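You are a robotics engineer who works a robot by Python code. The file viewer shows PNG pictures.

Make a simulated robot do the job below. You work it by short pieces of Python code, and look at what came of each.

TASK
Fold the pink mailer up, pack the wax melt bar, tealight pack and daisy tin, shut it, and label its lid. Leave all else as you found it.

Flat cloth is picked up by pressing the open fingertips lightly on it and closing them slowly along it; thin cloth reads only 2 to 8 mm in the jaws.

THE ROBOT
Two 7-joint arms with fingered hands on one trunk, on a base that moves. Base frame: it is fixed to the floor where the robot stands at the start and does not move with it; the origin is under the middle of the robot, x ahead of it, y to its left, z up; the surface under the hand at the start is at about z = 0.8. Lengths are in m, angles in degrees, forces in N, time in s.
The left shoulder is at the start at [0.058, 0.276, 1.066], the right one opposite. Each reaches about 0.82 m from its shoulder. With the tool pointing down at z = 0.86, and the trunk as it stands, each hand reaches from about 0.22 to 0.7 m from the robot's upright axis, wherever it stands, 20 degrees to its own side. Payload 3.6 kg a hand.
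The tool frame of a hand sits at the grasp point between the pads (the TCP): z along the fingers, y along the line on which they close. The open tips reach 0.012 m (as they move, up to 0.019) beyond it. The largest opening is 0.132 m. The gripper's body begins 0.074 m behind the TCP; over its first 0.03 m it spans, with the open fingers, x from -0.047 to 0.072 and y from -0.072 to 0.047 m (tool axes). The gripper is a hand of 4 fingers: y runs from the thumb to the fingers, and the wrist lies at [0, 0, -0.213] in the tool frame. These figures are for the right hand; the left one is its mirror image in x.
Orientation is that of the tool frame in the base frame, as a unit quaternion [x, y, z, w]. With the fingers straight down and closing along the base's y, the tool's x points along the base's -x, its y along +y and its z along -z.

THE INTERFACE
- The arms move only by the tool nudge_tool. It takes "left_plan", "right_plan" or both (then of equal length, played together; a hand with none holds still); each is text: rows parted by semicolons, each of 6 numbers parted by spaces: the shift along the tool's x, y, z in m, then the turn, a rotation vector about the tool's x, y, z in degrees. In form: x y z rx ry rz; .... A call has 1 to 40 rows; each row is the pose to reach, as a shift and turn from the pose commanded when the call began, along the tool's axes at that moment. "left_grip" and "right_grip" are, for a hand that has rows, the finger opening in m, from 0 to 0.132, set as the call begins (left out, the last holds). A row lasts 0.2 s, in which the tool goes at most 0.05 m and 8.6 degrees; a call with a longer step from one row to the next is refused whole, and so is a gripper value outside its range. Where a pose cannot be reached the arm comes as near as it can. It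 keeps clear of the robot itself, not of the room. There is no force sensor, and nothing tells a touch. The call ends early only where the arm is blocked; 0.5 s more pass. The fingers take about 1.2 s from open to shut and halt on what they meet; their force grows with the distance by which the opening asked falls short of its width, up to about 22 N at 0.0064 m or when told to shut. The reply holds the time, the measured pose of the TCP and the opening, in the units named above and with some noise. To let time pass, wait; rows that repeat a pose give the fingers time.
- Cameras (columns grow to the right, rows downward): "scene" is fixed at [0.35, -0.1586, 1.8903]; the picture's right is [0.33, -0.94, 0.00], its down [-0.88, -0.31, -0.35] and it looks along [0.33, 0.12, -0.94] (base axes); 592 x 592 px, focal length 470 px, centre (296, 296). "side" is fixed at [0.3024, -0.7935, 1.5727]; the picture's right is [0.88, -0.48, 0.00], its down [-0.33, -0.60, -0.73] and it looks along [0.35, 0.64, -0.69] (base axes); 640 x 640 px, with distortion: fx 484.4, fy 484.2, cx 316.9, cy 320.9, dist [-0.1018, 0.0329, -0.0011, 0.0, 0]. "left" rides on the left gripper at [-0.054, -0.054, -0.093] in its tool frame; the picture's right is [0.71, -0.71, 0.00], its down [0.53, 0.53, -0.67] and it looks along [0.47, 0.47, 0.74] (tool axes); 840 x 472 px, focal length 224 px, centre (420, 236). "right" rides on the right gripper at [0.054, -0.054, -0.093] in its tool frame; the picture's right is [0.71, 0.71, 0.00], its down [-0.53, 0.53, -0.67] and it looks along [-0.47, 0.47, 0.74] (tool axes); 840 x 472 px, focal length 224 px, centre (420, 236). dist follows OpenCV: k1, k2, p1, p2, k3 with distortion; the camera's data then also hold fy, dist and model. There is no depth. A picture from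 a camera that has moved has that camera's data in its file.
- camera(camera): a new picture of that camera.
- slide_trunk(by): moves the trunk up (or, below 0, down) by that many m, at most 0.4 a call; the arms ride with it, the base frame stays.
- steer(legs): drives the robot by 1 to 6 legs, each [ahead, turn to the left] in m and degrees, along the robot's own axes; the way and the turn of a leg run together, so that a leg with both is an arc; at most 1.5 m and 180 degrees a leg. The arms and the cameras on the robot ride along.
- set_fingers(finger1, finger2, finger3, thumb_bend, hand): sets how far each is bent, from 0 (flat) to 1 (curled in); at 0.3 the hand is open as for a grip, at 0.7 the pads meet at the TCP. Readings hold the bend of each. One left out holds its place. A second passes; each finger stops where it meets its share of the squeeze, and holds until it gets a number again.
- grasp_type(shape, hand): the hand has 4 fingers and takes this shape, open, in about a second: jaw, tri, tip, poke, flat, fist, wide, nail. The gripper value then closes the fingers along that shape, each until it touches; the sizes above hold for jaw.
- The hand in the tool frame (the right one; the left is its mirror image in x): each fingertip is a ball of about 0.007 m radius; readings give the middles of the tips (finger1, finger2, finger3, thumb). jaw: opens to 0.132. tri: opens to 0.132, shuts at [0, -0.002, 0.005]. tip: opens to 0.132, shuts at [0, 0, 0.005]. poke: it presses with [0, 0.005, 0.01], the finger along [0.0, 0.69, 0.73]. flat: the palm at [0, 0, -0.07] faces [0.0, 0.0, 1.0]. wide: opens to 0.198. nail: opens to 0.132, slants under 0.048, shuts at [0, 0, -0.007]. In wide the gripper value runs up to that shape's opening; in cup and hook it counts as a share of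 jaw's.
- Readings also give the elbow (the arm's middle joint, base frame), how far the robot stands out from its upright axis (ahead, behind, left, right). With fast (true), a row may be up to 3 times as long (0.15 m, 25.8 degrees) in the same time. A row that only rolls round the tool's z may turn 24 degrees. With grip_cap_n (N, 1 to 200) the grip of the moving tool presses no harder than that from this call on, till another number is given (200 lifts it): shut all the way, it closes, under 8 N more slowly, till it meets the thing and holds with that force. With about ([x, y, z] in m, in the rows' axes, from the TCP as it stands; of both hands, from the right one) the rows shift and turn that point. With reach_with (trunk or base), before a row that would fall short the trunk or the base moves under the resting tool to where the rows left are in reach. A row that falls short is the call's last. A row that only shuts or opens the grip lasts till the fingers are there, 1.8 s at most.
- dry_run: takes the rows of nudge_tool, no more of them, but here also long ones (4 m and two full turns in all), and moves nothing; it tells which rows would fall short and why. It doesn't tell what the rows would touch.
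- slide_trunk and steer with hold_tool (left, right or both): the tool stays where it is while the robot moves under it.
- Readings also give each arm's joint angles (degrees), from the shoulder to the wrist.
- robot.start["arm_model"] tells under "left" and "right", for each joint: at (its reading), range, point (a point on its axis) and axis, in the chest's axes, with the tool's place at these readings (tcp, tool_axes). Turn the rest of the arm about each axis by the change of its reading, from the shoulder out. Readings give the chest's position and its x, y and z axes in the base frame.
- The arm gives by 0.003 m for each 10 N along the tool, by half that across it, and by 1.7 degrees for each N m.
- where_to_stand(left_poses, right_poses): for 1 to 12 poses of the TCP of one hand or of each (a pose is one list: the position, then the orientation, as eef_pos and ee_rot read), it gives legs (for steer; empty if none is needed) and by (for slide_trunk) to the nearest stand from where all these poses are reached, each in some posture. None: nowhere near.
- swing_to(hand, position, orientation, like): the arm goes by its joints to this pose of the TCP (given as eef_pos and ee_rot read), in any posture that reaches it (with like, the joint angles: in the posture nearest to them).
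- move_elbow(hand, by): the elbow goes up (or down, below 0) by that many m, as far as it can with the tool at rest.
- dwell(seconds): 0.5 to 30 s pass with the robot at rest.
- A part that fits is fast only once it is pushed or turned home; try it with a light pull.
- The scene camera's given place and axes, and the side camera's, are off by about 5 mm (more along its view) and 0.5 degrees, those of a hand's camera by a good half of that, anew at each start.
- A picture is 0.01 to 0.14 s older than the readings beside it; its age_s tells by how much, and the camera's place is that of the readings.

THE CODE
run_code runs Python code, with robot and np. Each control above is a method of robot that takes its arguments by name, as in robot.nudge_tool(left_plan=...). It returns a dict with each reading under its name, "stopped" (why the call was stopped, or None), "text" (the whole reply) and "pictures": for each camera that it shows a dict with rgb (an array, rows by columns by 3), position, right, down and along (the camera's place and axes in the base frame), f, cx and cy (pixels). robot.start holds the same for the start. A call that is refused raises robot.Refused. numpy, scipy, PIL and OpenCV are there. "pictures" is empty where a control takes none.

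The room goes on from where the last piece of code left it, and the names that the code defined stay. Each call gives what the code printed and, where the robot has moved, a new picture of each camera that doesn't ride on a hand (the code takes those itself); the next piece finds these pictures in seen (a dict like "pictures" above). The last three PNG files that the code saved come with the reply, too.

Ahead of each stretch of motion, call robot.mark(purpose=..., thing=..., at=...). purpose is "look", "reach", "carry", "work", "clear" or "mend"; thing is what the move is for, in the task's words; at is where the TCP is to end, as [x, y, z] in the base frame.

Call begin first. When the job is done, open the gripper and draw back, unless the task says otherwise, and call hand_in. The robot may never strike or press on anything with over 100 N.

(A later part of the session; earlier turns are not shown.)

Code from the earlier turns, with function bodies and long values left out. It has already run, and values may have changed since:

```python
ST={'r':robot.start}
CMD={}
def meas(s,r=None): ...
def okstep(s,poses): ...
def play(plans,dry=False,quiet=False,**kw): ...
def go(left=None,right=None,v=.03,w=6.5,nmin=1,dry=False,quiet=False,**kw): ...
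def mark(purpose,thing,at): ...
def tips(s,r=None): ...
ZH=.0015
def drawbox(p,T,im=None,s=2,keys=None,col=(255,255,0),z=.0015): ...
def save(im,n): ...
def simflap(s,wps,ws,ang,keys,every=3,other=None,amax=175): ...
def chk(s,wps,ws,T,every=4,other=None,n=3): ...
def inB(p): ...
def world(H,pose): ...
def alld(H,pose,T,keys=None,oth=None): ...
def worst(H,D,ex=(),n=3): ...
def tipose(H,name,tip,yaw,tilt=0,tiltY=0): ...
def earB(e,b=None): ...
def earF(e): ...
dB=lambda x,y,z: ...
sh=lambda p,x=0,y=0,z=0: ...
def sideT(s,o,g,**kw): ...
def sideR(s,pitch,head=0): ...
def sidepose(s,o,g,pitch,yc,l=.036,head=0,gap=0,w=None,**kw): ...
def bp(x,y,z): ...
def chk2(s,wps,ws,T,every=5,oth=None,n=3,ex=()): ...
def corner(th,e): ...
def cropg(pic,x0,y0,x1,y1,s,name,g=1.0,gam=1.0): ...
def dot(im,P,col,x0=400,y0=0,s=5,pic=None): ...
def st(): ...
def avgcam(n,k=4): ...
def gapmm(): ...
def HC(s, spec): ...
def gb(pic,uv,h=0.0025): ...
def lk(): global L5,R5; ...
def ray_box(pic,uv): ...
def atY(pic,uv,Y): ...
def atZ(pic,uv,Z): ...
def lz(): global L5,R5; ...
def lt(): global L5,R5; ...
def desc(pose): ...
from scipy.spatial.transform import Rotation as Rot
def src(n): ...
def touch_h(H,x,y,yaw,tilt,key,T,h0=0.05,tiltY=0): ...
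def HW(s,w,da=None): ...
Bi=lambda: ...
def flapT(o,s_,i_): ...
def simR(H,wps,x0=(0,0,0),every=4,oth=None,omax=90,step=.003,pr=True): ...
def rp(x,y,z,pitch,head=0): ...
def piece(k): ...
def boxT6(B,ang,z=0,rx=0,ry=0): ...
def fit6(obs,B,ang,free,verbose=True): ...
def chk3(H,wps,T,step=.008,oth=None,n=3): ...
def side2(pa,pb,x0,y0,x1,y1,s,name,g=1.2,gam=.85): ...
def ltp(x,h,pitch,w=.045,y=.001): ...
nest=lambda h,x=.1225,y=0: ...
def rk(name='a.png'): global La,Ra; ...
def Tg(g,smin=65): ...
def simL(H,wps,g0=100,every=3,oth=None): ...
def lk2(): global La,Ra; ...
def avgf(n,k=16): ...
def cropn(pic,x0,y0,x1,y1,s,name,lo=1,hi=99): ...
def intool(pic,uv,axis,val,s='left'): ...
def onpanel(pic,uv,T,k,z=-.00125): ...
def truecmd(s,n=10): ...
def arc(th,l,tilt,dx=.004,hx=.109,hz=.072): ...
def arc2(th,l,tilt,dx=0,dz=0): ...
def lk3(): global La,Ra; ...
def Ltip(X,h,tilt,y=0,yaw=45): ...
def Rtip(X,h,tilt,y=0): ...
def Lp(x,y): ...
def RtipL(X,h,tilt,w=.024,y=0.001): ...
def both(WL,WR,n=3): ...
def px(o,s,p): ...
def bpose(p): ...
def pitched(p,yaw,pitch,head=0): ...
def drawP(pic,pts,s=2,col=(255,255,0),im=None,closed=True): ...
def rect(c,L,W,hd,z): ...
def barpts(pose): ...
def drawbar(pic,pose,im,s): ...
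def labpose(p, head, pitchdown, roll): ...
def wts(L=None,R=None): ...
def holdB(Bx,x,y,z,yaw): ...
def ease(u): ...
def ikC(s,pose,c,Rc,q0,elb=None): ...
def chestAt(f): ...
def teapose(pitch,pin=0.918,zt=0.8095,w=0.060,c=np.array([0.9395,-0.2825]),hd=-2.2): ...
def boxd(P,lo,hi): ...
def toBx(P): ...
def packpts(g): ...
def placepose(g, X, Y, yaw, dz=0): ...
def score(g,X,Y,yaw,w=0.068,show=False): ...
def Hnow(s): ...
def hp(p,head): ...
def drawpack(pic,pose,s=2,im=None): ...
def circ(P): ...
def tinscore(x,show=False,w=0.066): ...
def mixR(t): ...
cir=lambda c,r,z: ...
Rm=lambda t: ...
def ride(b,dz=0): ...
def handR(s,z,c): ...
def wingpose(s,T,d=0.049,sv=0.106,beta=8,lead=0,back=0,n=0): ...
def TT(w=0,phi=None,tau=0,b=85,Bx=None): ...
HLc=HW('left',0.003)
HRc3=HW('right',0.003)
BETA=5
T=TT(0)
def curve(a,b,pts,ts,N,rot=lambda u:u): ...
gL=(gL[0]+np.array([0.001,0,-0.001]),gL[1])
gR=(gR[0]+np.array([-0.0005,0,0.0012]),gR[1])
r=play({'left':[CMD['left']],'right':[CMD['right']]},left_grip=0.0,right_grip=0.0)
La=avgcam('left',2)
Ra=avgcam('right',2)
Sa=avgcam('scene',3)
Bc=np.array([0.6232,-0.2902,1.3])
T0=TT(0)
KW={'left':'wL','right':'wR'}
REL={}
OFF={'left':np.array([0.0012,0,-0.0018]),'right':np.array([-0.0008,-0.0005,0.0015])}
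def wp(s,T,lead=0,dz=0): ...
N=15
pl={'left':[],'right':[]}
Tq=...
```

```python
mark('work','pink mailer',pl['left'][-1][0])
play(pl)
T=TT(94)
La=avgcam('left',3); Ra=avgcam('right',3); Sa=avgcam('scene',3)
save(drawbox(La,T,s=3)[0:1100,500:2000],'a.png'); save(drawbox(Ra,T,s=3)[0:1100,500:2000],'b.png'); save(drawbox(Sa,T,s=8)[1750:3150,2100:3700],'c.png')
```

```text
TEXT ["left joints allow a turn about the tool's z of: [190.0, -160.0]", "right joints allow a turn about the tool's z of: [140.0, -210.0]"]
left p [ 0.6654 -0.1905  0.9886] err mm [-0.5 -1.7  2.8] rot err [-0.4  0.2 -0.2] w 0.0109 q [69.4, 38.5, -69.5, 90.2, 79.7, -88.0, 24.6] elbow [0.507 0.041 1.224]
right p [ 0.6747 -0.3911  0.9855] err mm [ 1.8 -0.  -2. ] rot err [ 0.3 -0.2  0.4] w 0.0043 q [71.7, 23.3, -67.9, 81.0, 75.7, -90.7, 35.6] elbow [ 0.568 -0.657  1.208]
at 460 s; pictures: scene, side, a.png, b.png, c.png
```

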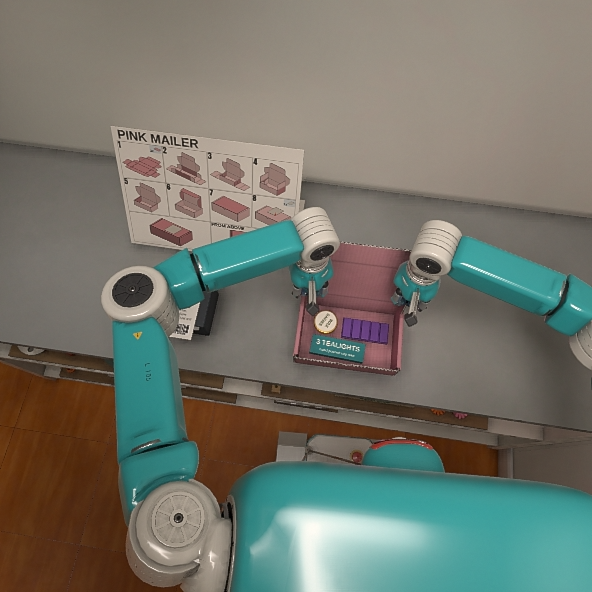

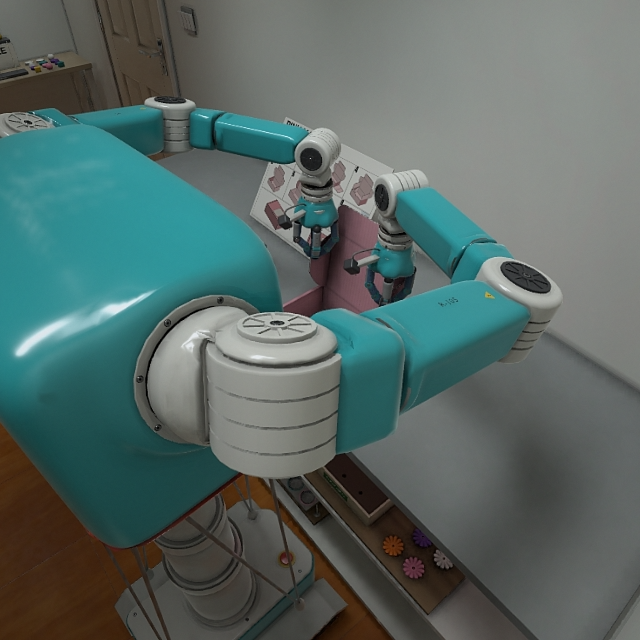

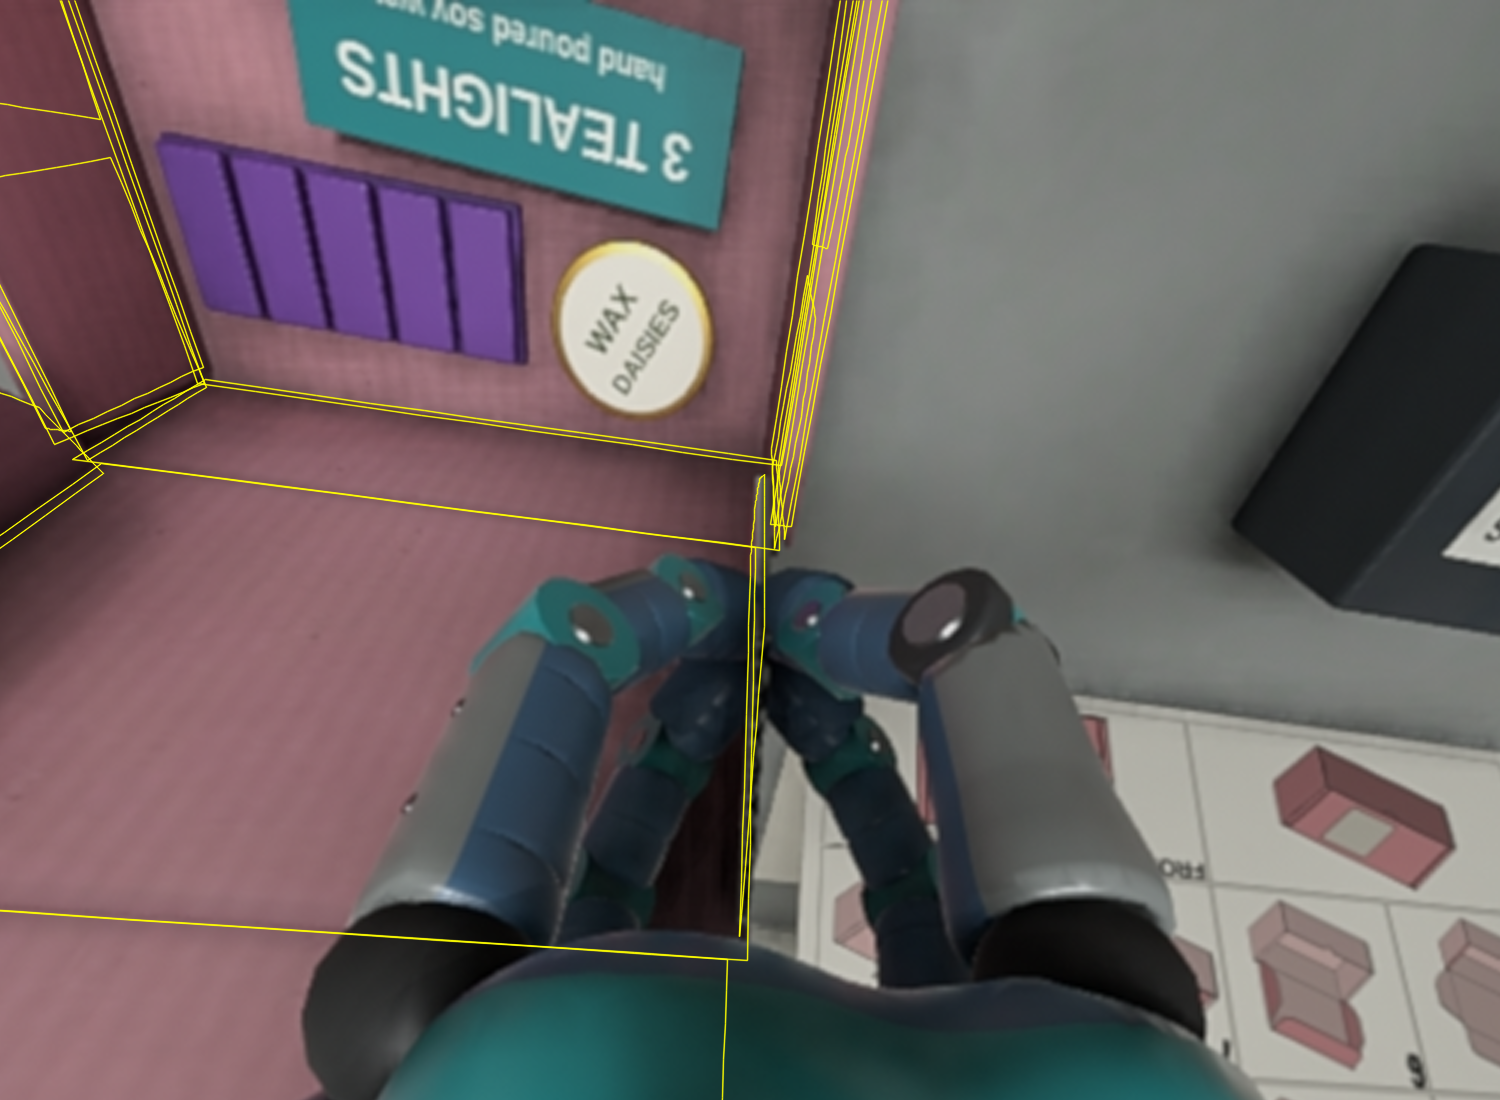

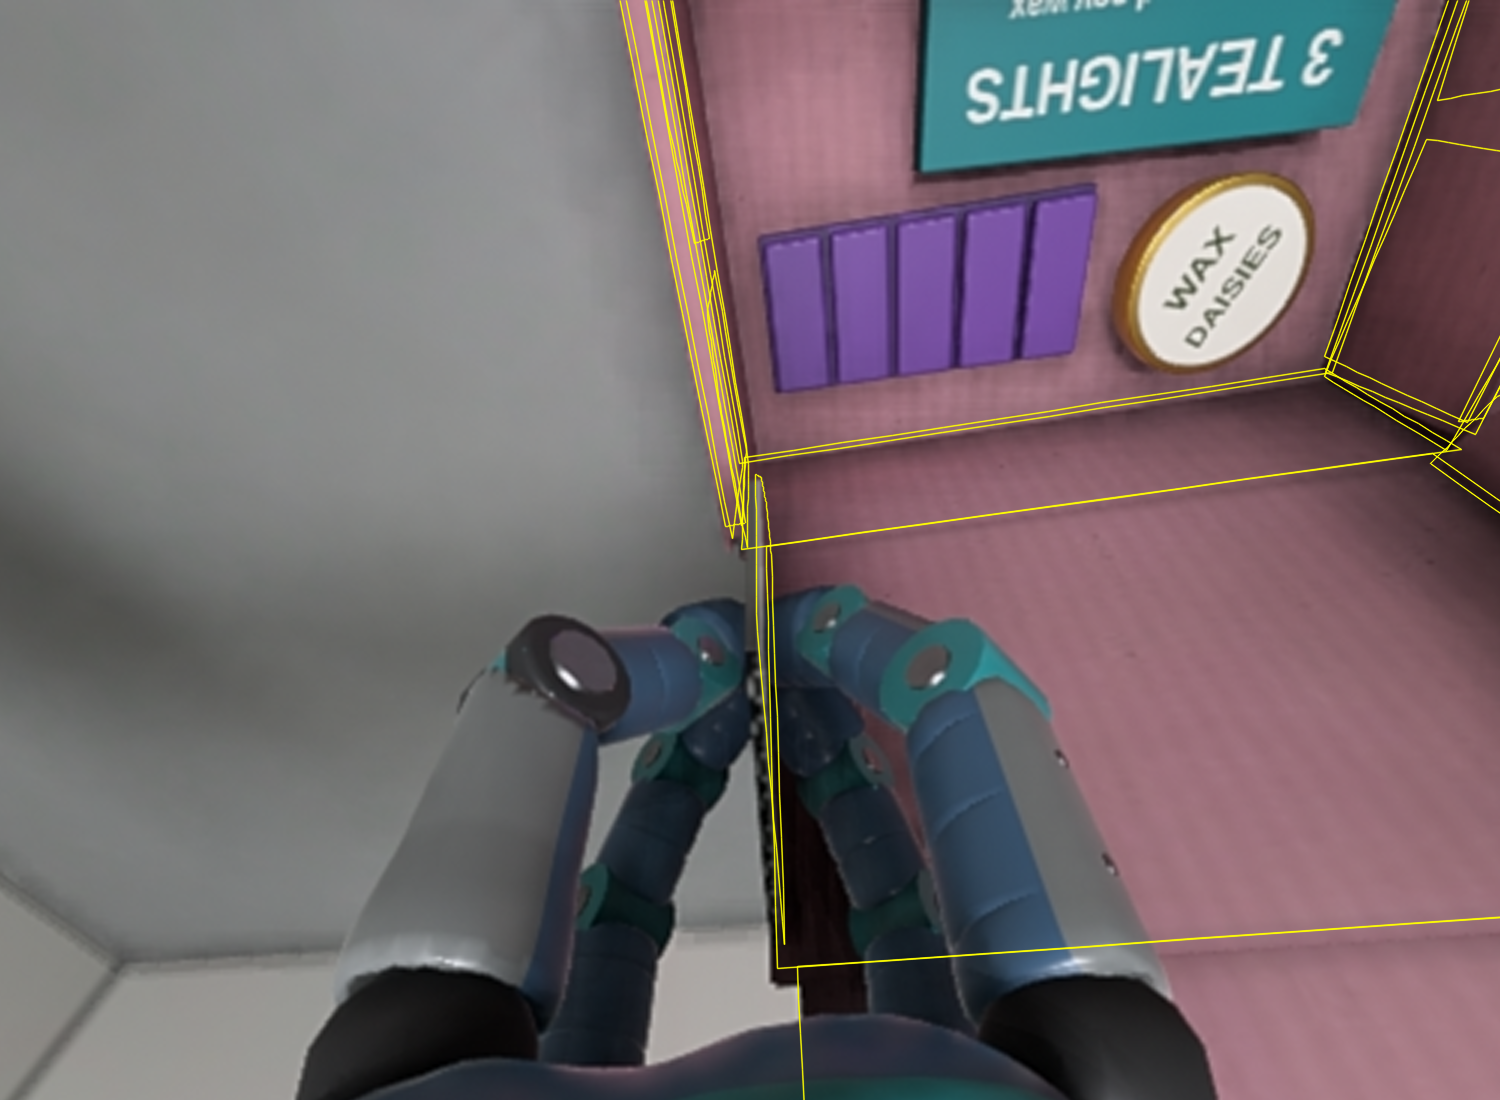

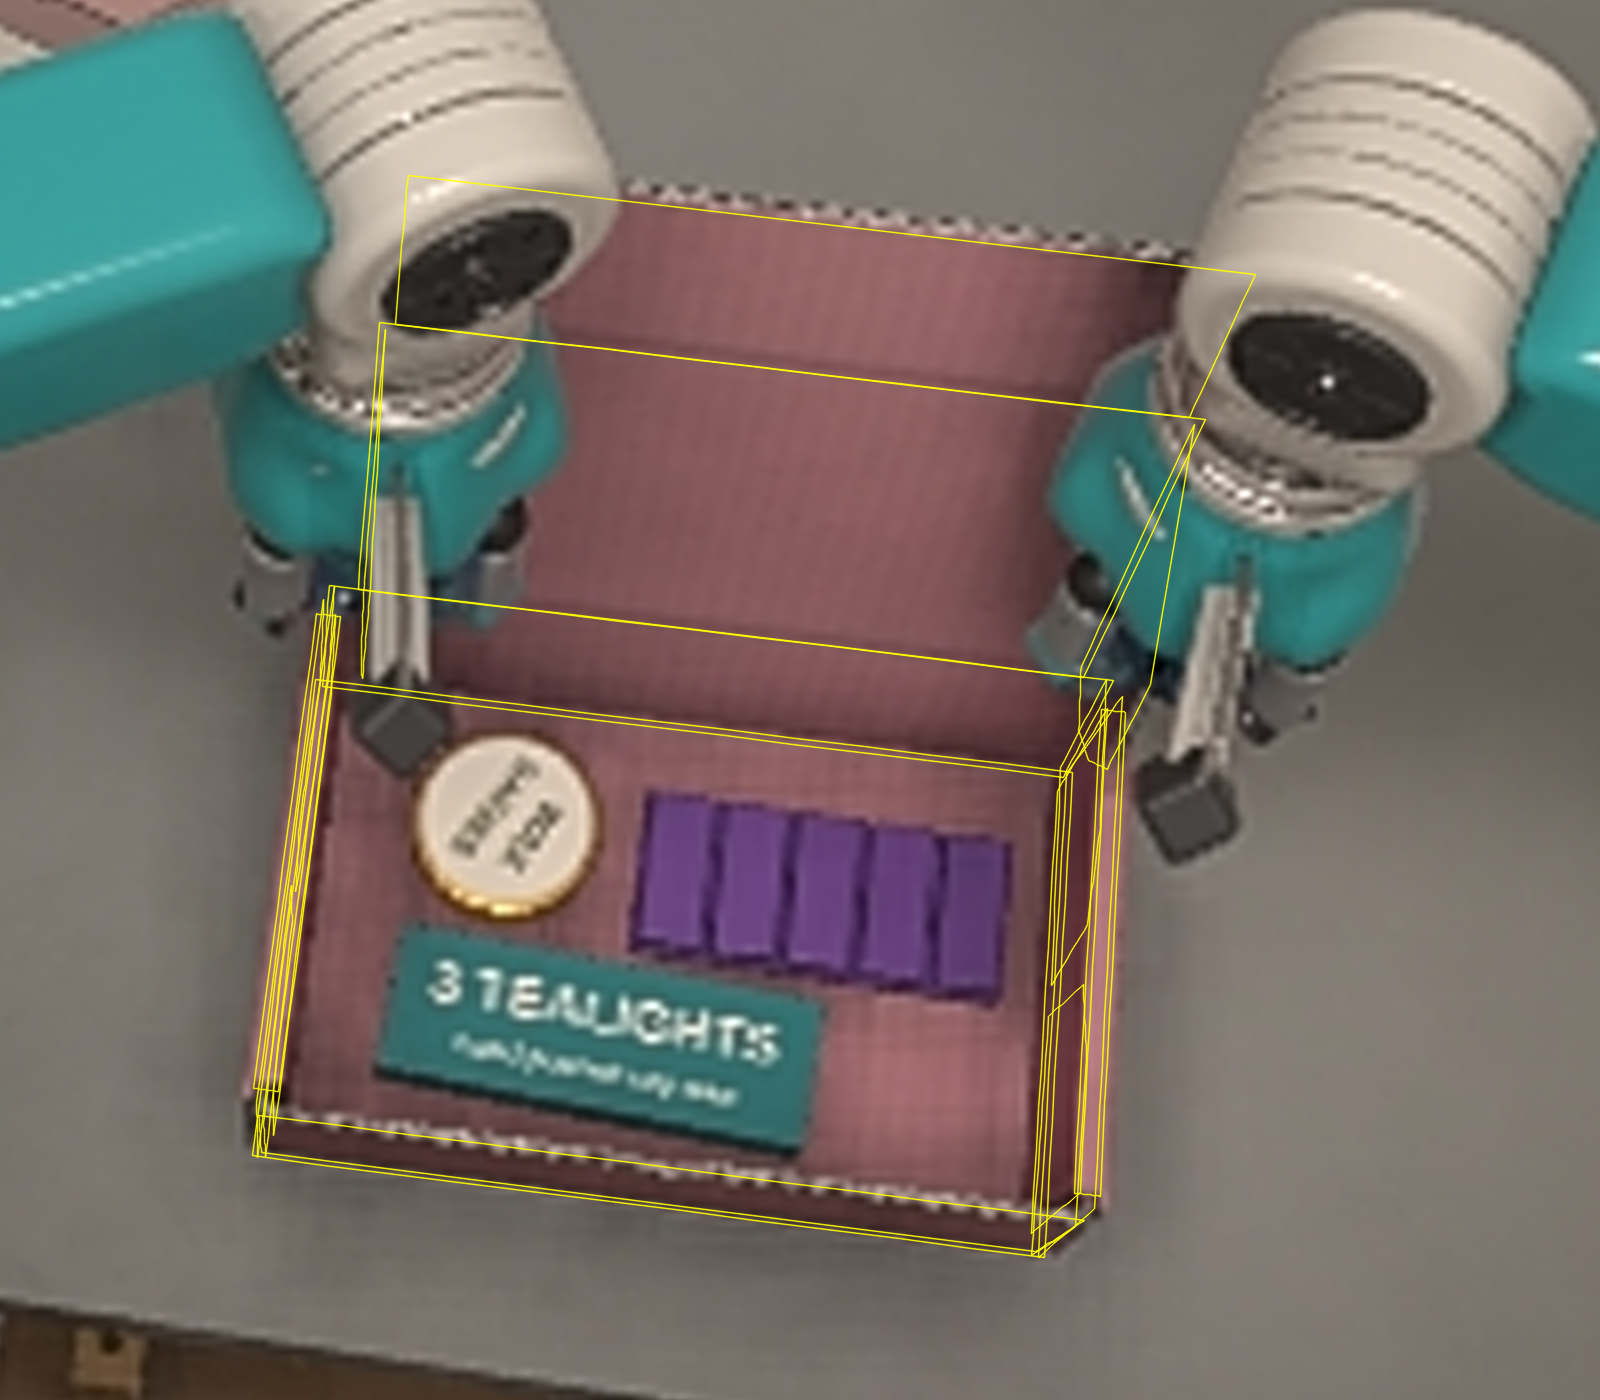

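```python
def swingrows(ph0,ph1,w0,w1,N,dz0,dz1,lead0,lead1):
    pl={'left':[],'right':[]}
    for i in range(1,N+1):
        e=ease(i/N); Tq=TT(w0+(w1-w0)*e,ph0+(ph1-ph0)*e)
        for s in KW: pl[s].append(wp(s,Tq,lead=lead0+(lead1-lead0)*e,dz=dz0+(dz1-dz0)*e))
    return pl,Tq
pl,T=swingrows(-7,31,94,95.5,8,-0.001,-0.002,5,4)
print([okstep(s,pl[s]) for s in KW])
play(pl)
La=avgcam('left',3); Ra=avgcam('right',3); Sa=avgcam('scene',3)
cropg(La,330,60,510,260,6,'a.png',1.6,.75); cropg(Ra,330,60,510,260,6,'b.png',1.6,.75); save(drawbox(Sa,T,s=8)[1950:3350,2100:3700],'c.png')
```

```text
[True, True]
TEXT ["left joints allow a turn about the tool's z of: [300.0, -190.0]", "right joints allow a turn about the tool's z of: [170.0, -180.0]"]
left p [ 0.6003 -0.1933  0.9415] err mm [-1.6 -1.9  3.7] rot err [-0.1  0.3 -0.3] w 0.0109 q [56.9, 44.1, -84.6, 126.3, 22.5, -85.6, 61.3] elbow [0.462 0.085 1.172]
right p [ 0.6093 -0.3902  0.9425] err mm [ 0.3  1.2 -0. ] rot err [ 0.5 -0.1  0.2] w 0.0043 q [65.8, 23.4, -88.5, 114.0, 28.4, -94.5, 74.5] elbow [ 0.556 -0.667  1.17 ]
at 463 s; pictures: scene, side, a.png, b.png, c.png
```

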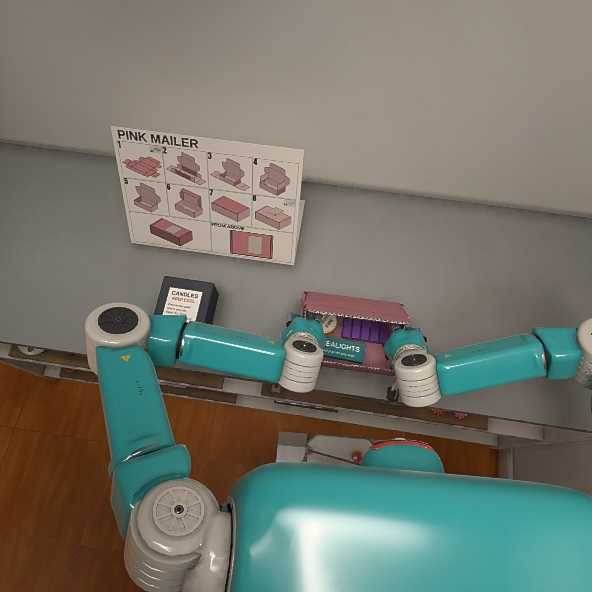

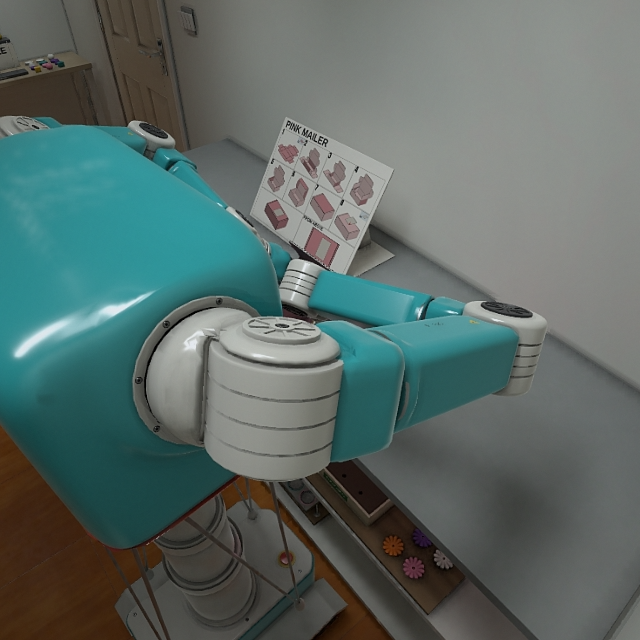

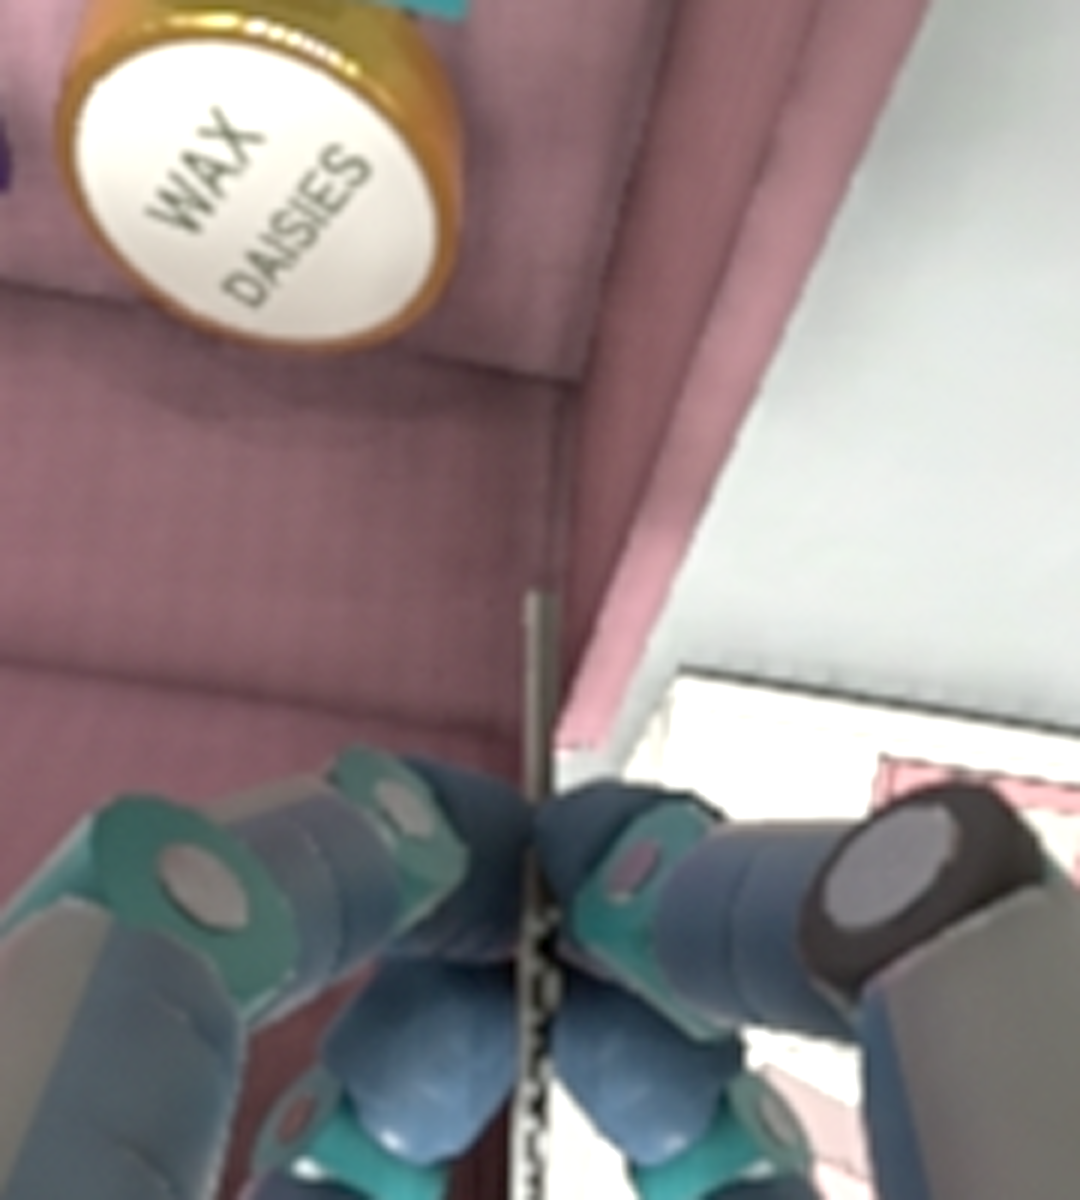

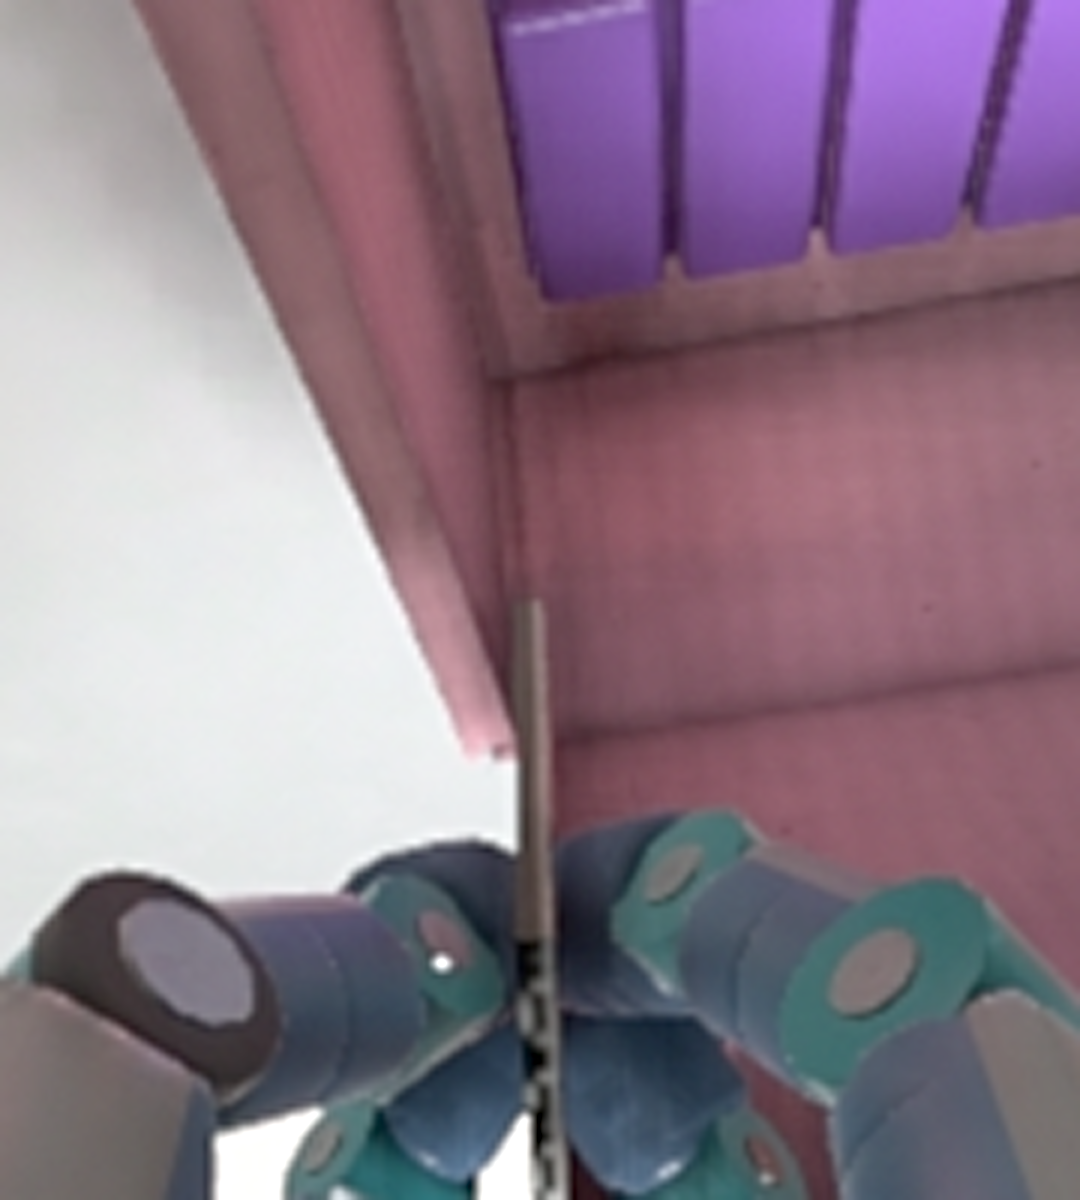

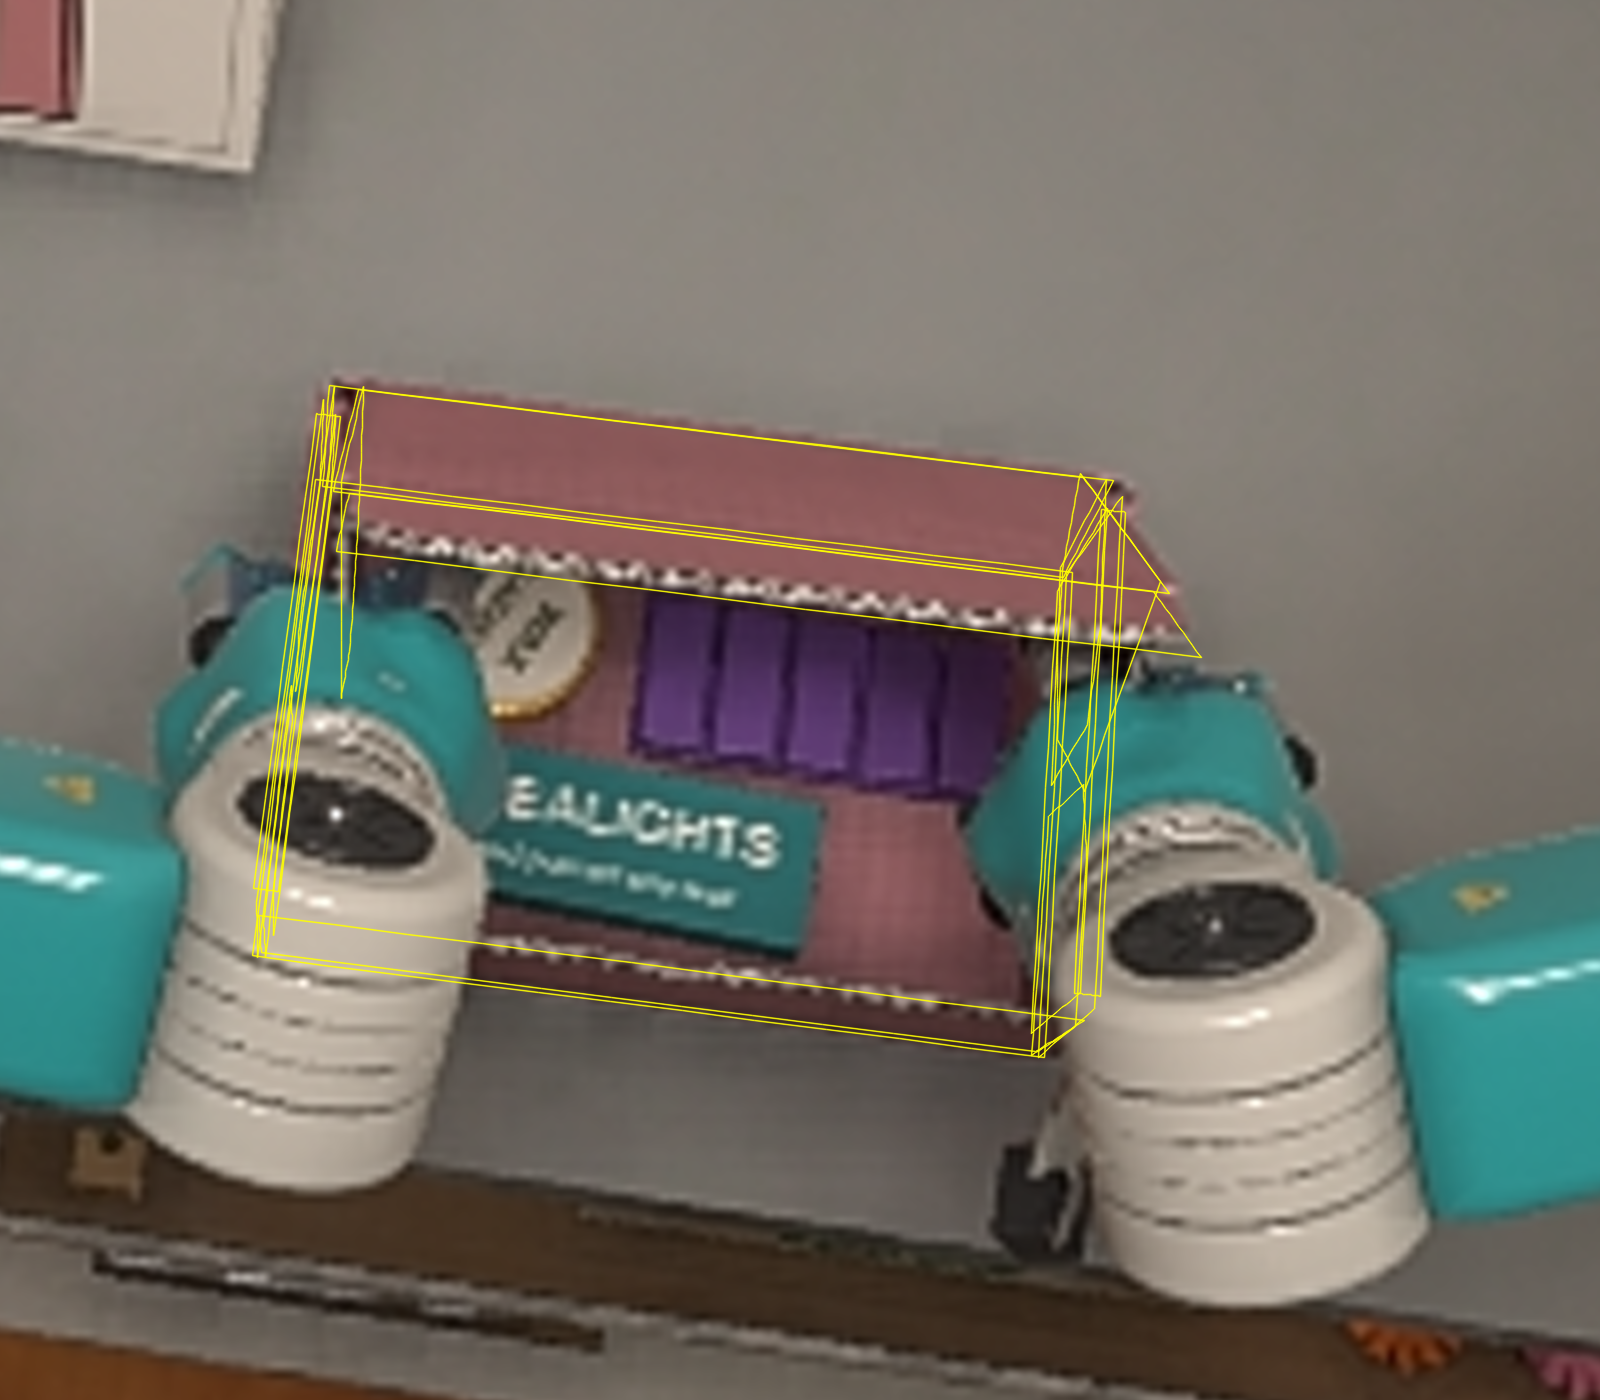

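```python
HLn,HRn=Hnow('left'),Hnow('right')
for ph in (50,53,55,57):
    Tq=TT(92,ph); l=wp('left',Tq,lead=1,dz=-0.002); r_=wp('right',Tq,lead=1,dz=-0.002)
    l=(l[0]-OFF['left'],l[1]); r_=(r_[0]-OFF['right'],r_[1])
    print(ph,worst(HLn,alld(HLn,l,Tq,keys=['f','sL','oL','iL']),n=2),worst(HRn,alld(HRn,r_,Tq,keys=['f','sR','oR','iR']),n=2))
pl={'left':[],'right':[]}
for ph,w,ld in ((34,95.5,4),(38.5,95.5,4),(43.5,95,3.5),(48,94,3),(51.5,92.5,2),(54,91,1)):
    Tq=TT(w,ph)
    for s in KW: pl[s].append(wp(s,Tq,lead=ld,dz=-0.002))
play(pl,dry=True)
```

```text
50 [(15, 'thm', 'oL'), (15, 'thm', 'sL')] [(17, 'thm', 'oR'), (17, 'thm', 'sR')]
53 [(8, 'thm', 'oL'), (8, 'thm', 'sL')] [(10, 'thm', 'oR'), (10, 'thm', 'sR')]
55 [(3, 'thm', 'oL'), (3, 'thm', 'sL')] [(6, 'thm', 'oR'), (6, 'thm', 'sR')]
57 [(-2, 'thm', 'oL'), (-2, 'thm', 'sL')] [(1, 'thm', 'oR'), (1, 'thm', 'sR')]
dry: every row is in reach
left fingertips at the last pose, as now bent (base frame): [[0.608, -0.084, 0.889], [0.612, -0.084, 0.9], [0.608, -0.073, 0.899], [0.606, -0.074, 0.888]]
right fingertips at the last pose, as now bent (base frame): [[0.651, -0.276, 0.892], [0.657, -0.274, 0.901], [0.659, -0.284, 0.899], [0.653, -0.286, 0.892]]
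at 463 s; pictures: scene, side
```

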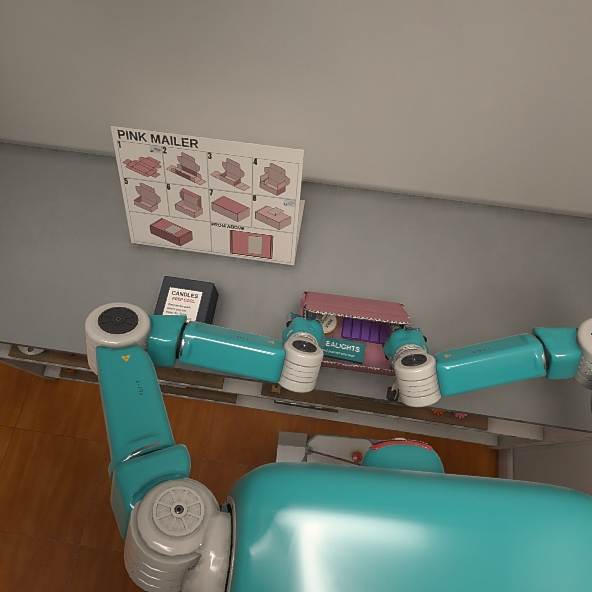

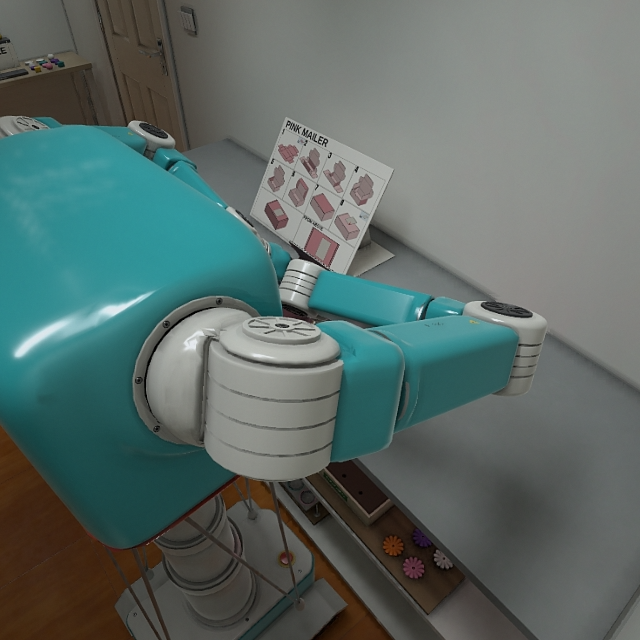

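```python
pl={'left':[],'right':[]}
for ph,w,ld in ((34,95.5,4),(38.5,95.5,4),(43.5,95,3.5),(47.5,94,3),(50.5,92.5,2),(52.5,91,1)):
    Tq=TT(w,ph)
    for s in KW: pl[s].append(wp(s,Tq,lead=ld,dz=-0.002))
play(pl); T=Tq
La=avgcam('left',3); Ra=avgcam('right',3); Sa=avgcam('scene',3)
save(drawbox(La,T,s=3)[0:1100,500:2000],'a.png'); save(drawbox(Ra,T,s=3)[0:1100,500:2000],'b.png'); save(drawbox(Sa,T,s=8)[2150:3350,2100:3700],'c.png')
```

```text
TEXT ["left joints allow a turn about the tool's z of: [300.0, -200.0]", "right joints allow a turn about the tool's z of: [160.0, -110.0]"]
left p [ 0.5822 -0.1872  0.8978] err mm [-0.9  0.7  1.8] rot err [-0.1  0.1 -0.1] w 0.0108 q [48.5, 39.5, -101.0, 122.1, -16.5, -90.7, 67.3] elbow [0.433 0.076 1.122]
right p [ 0.5906 -0.3961  0.9013] err mm [ 1.  -0.6 -1.1] rot err [0.3 0.  0. ] w 0.0042 q [63.0, 14.7, -108.2, 109.5, 3.1, -103.7, 83.1] elbow [ 0.538 -0.631  1.135]
at 465 s; pictures: scene, side, a.png, b.png, c.png
```

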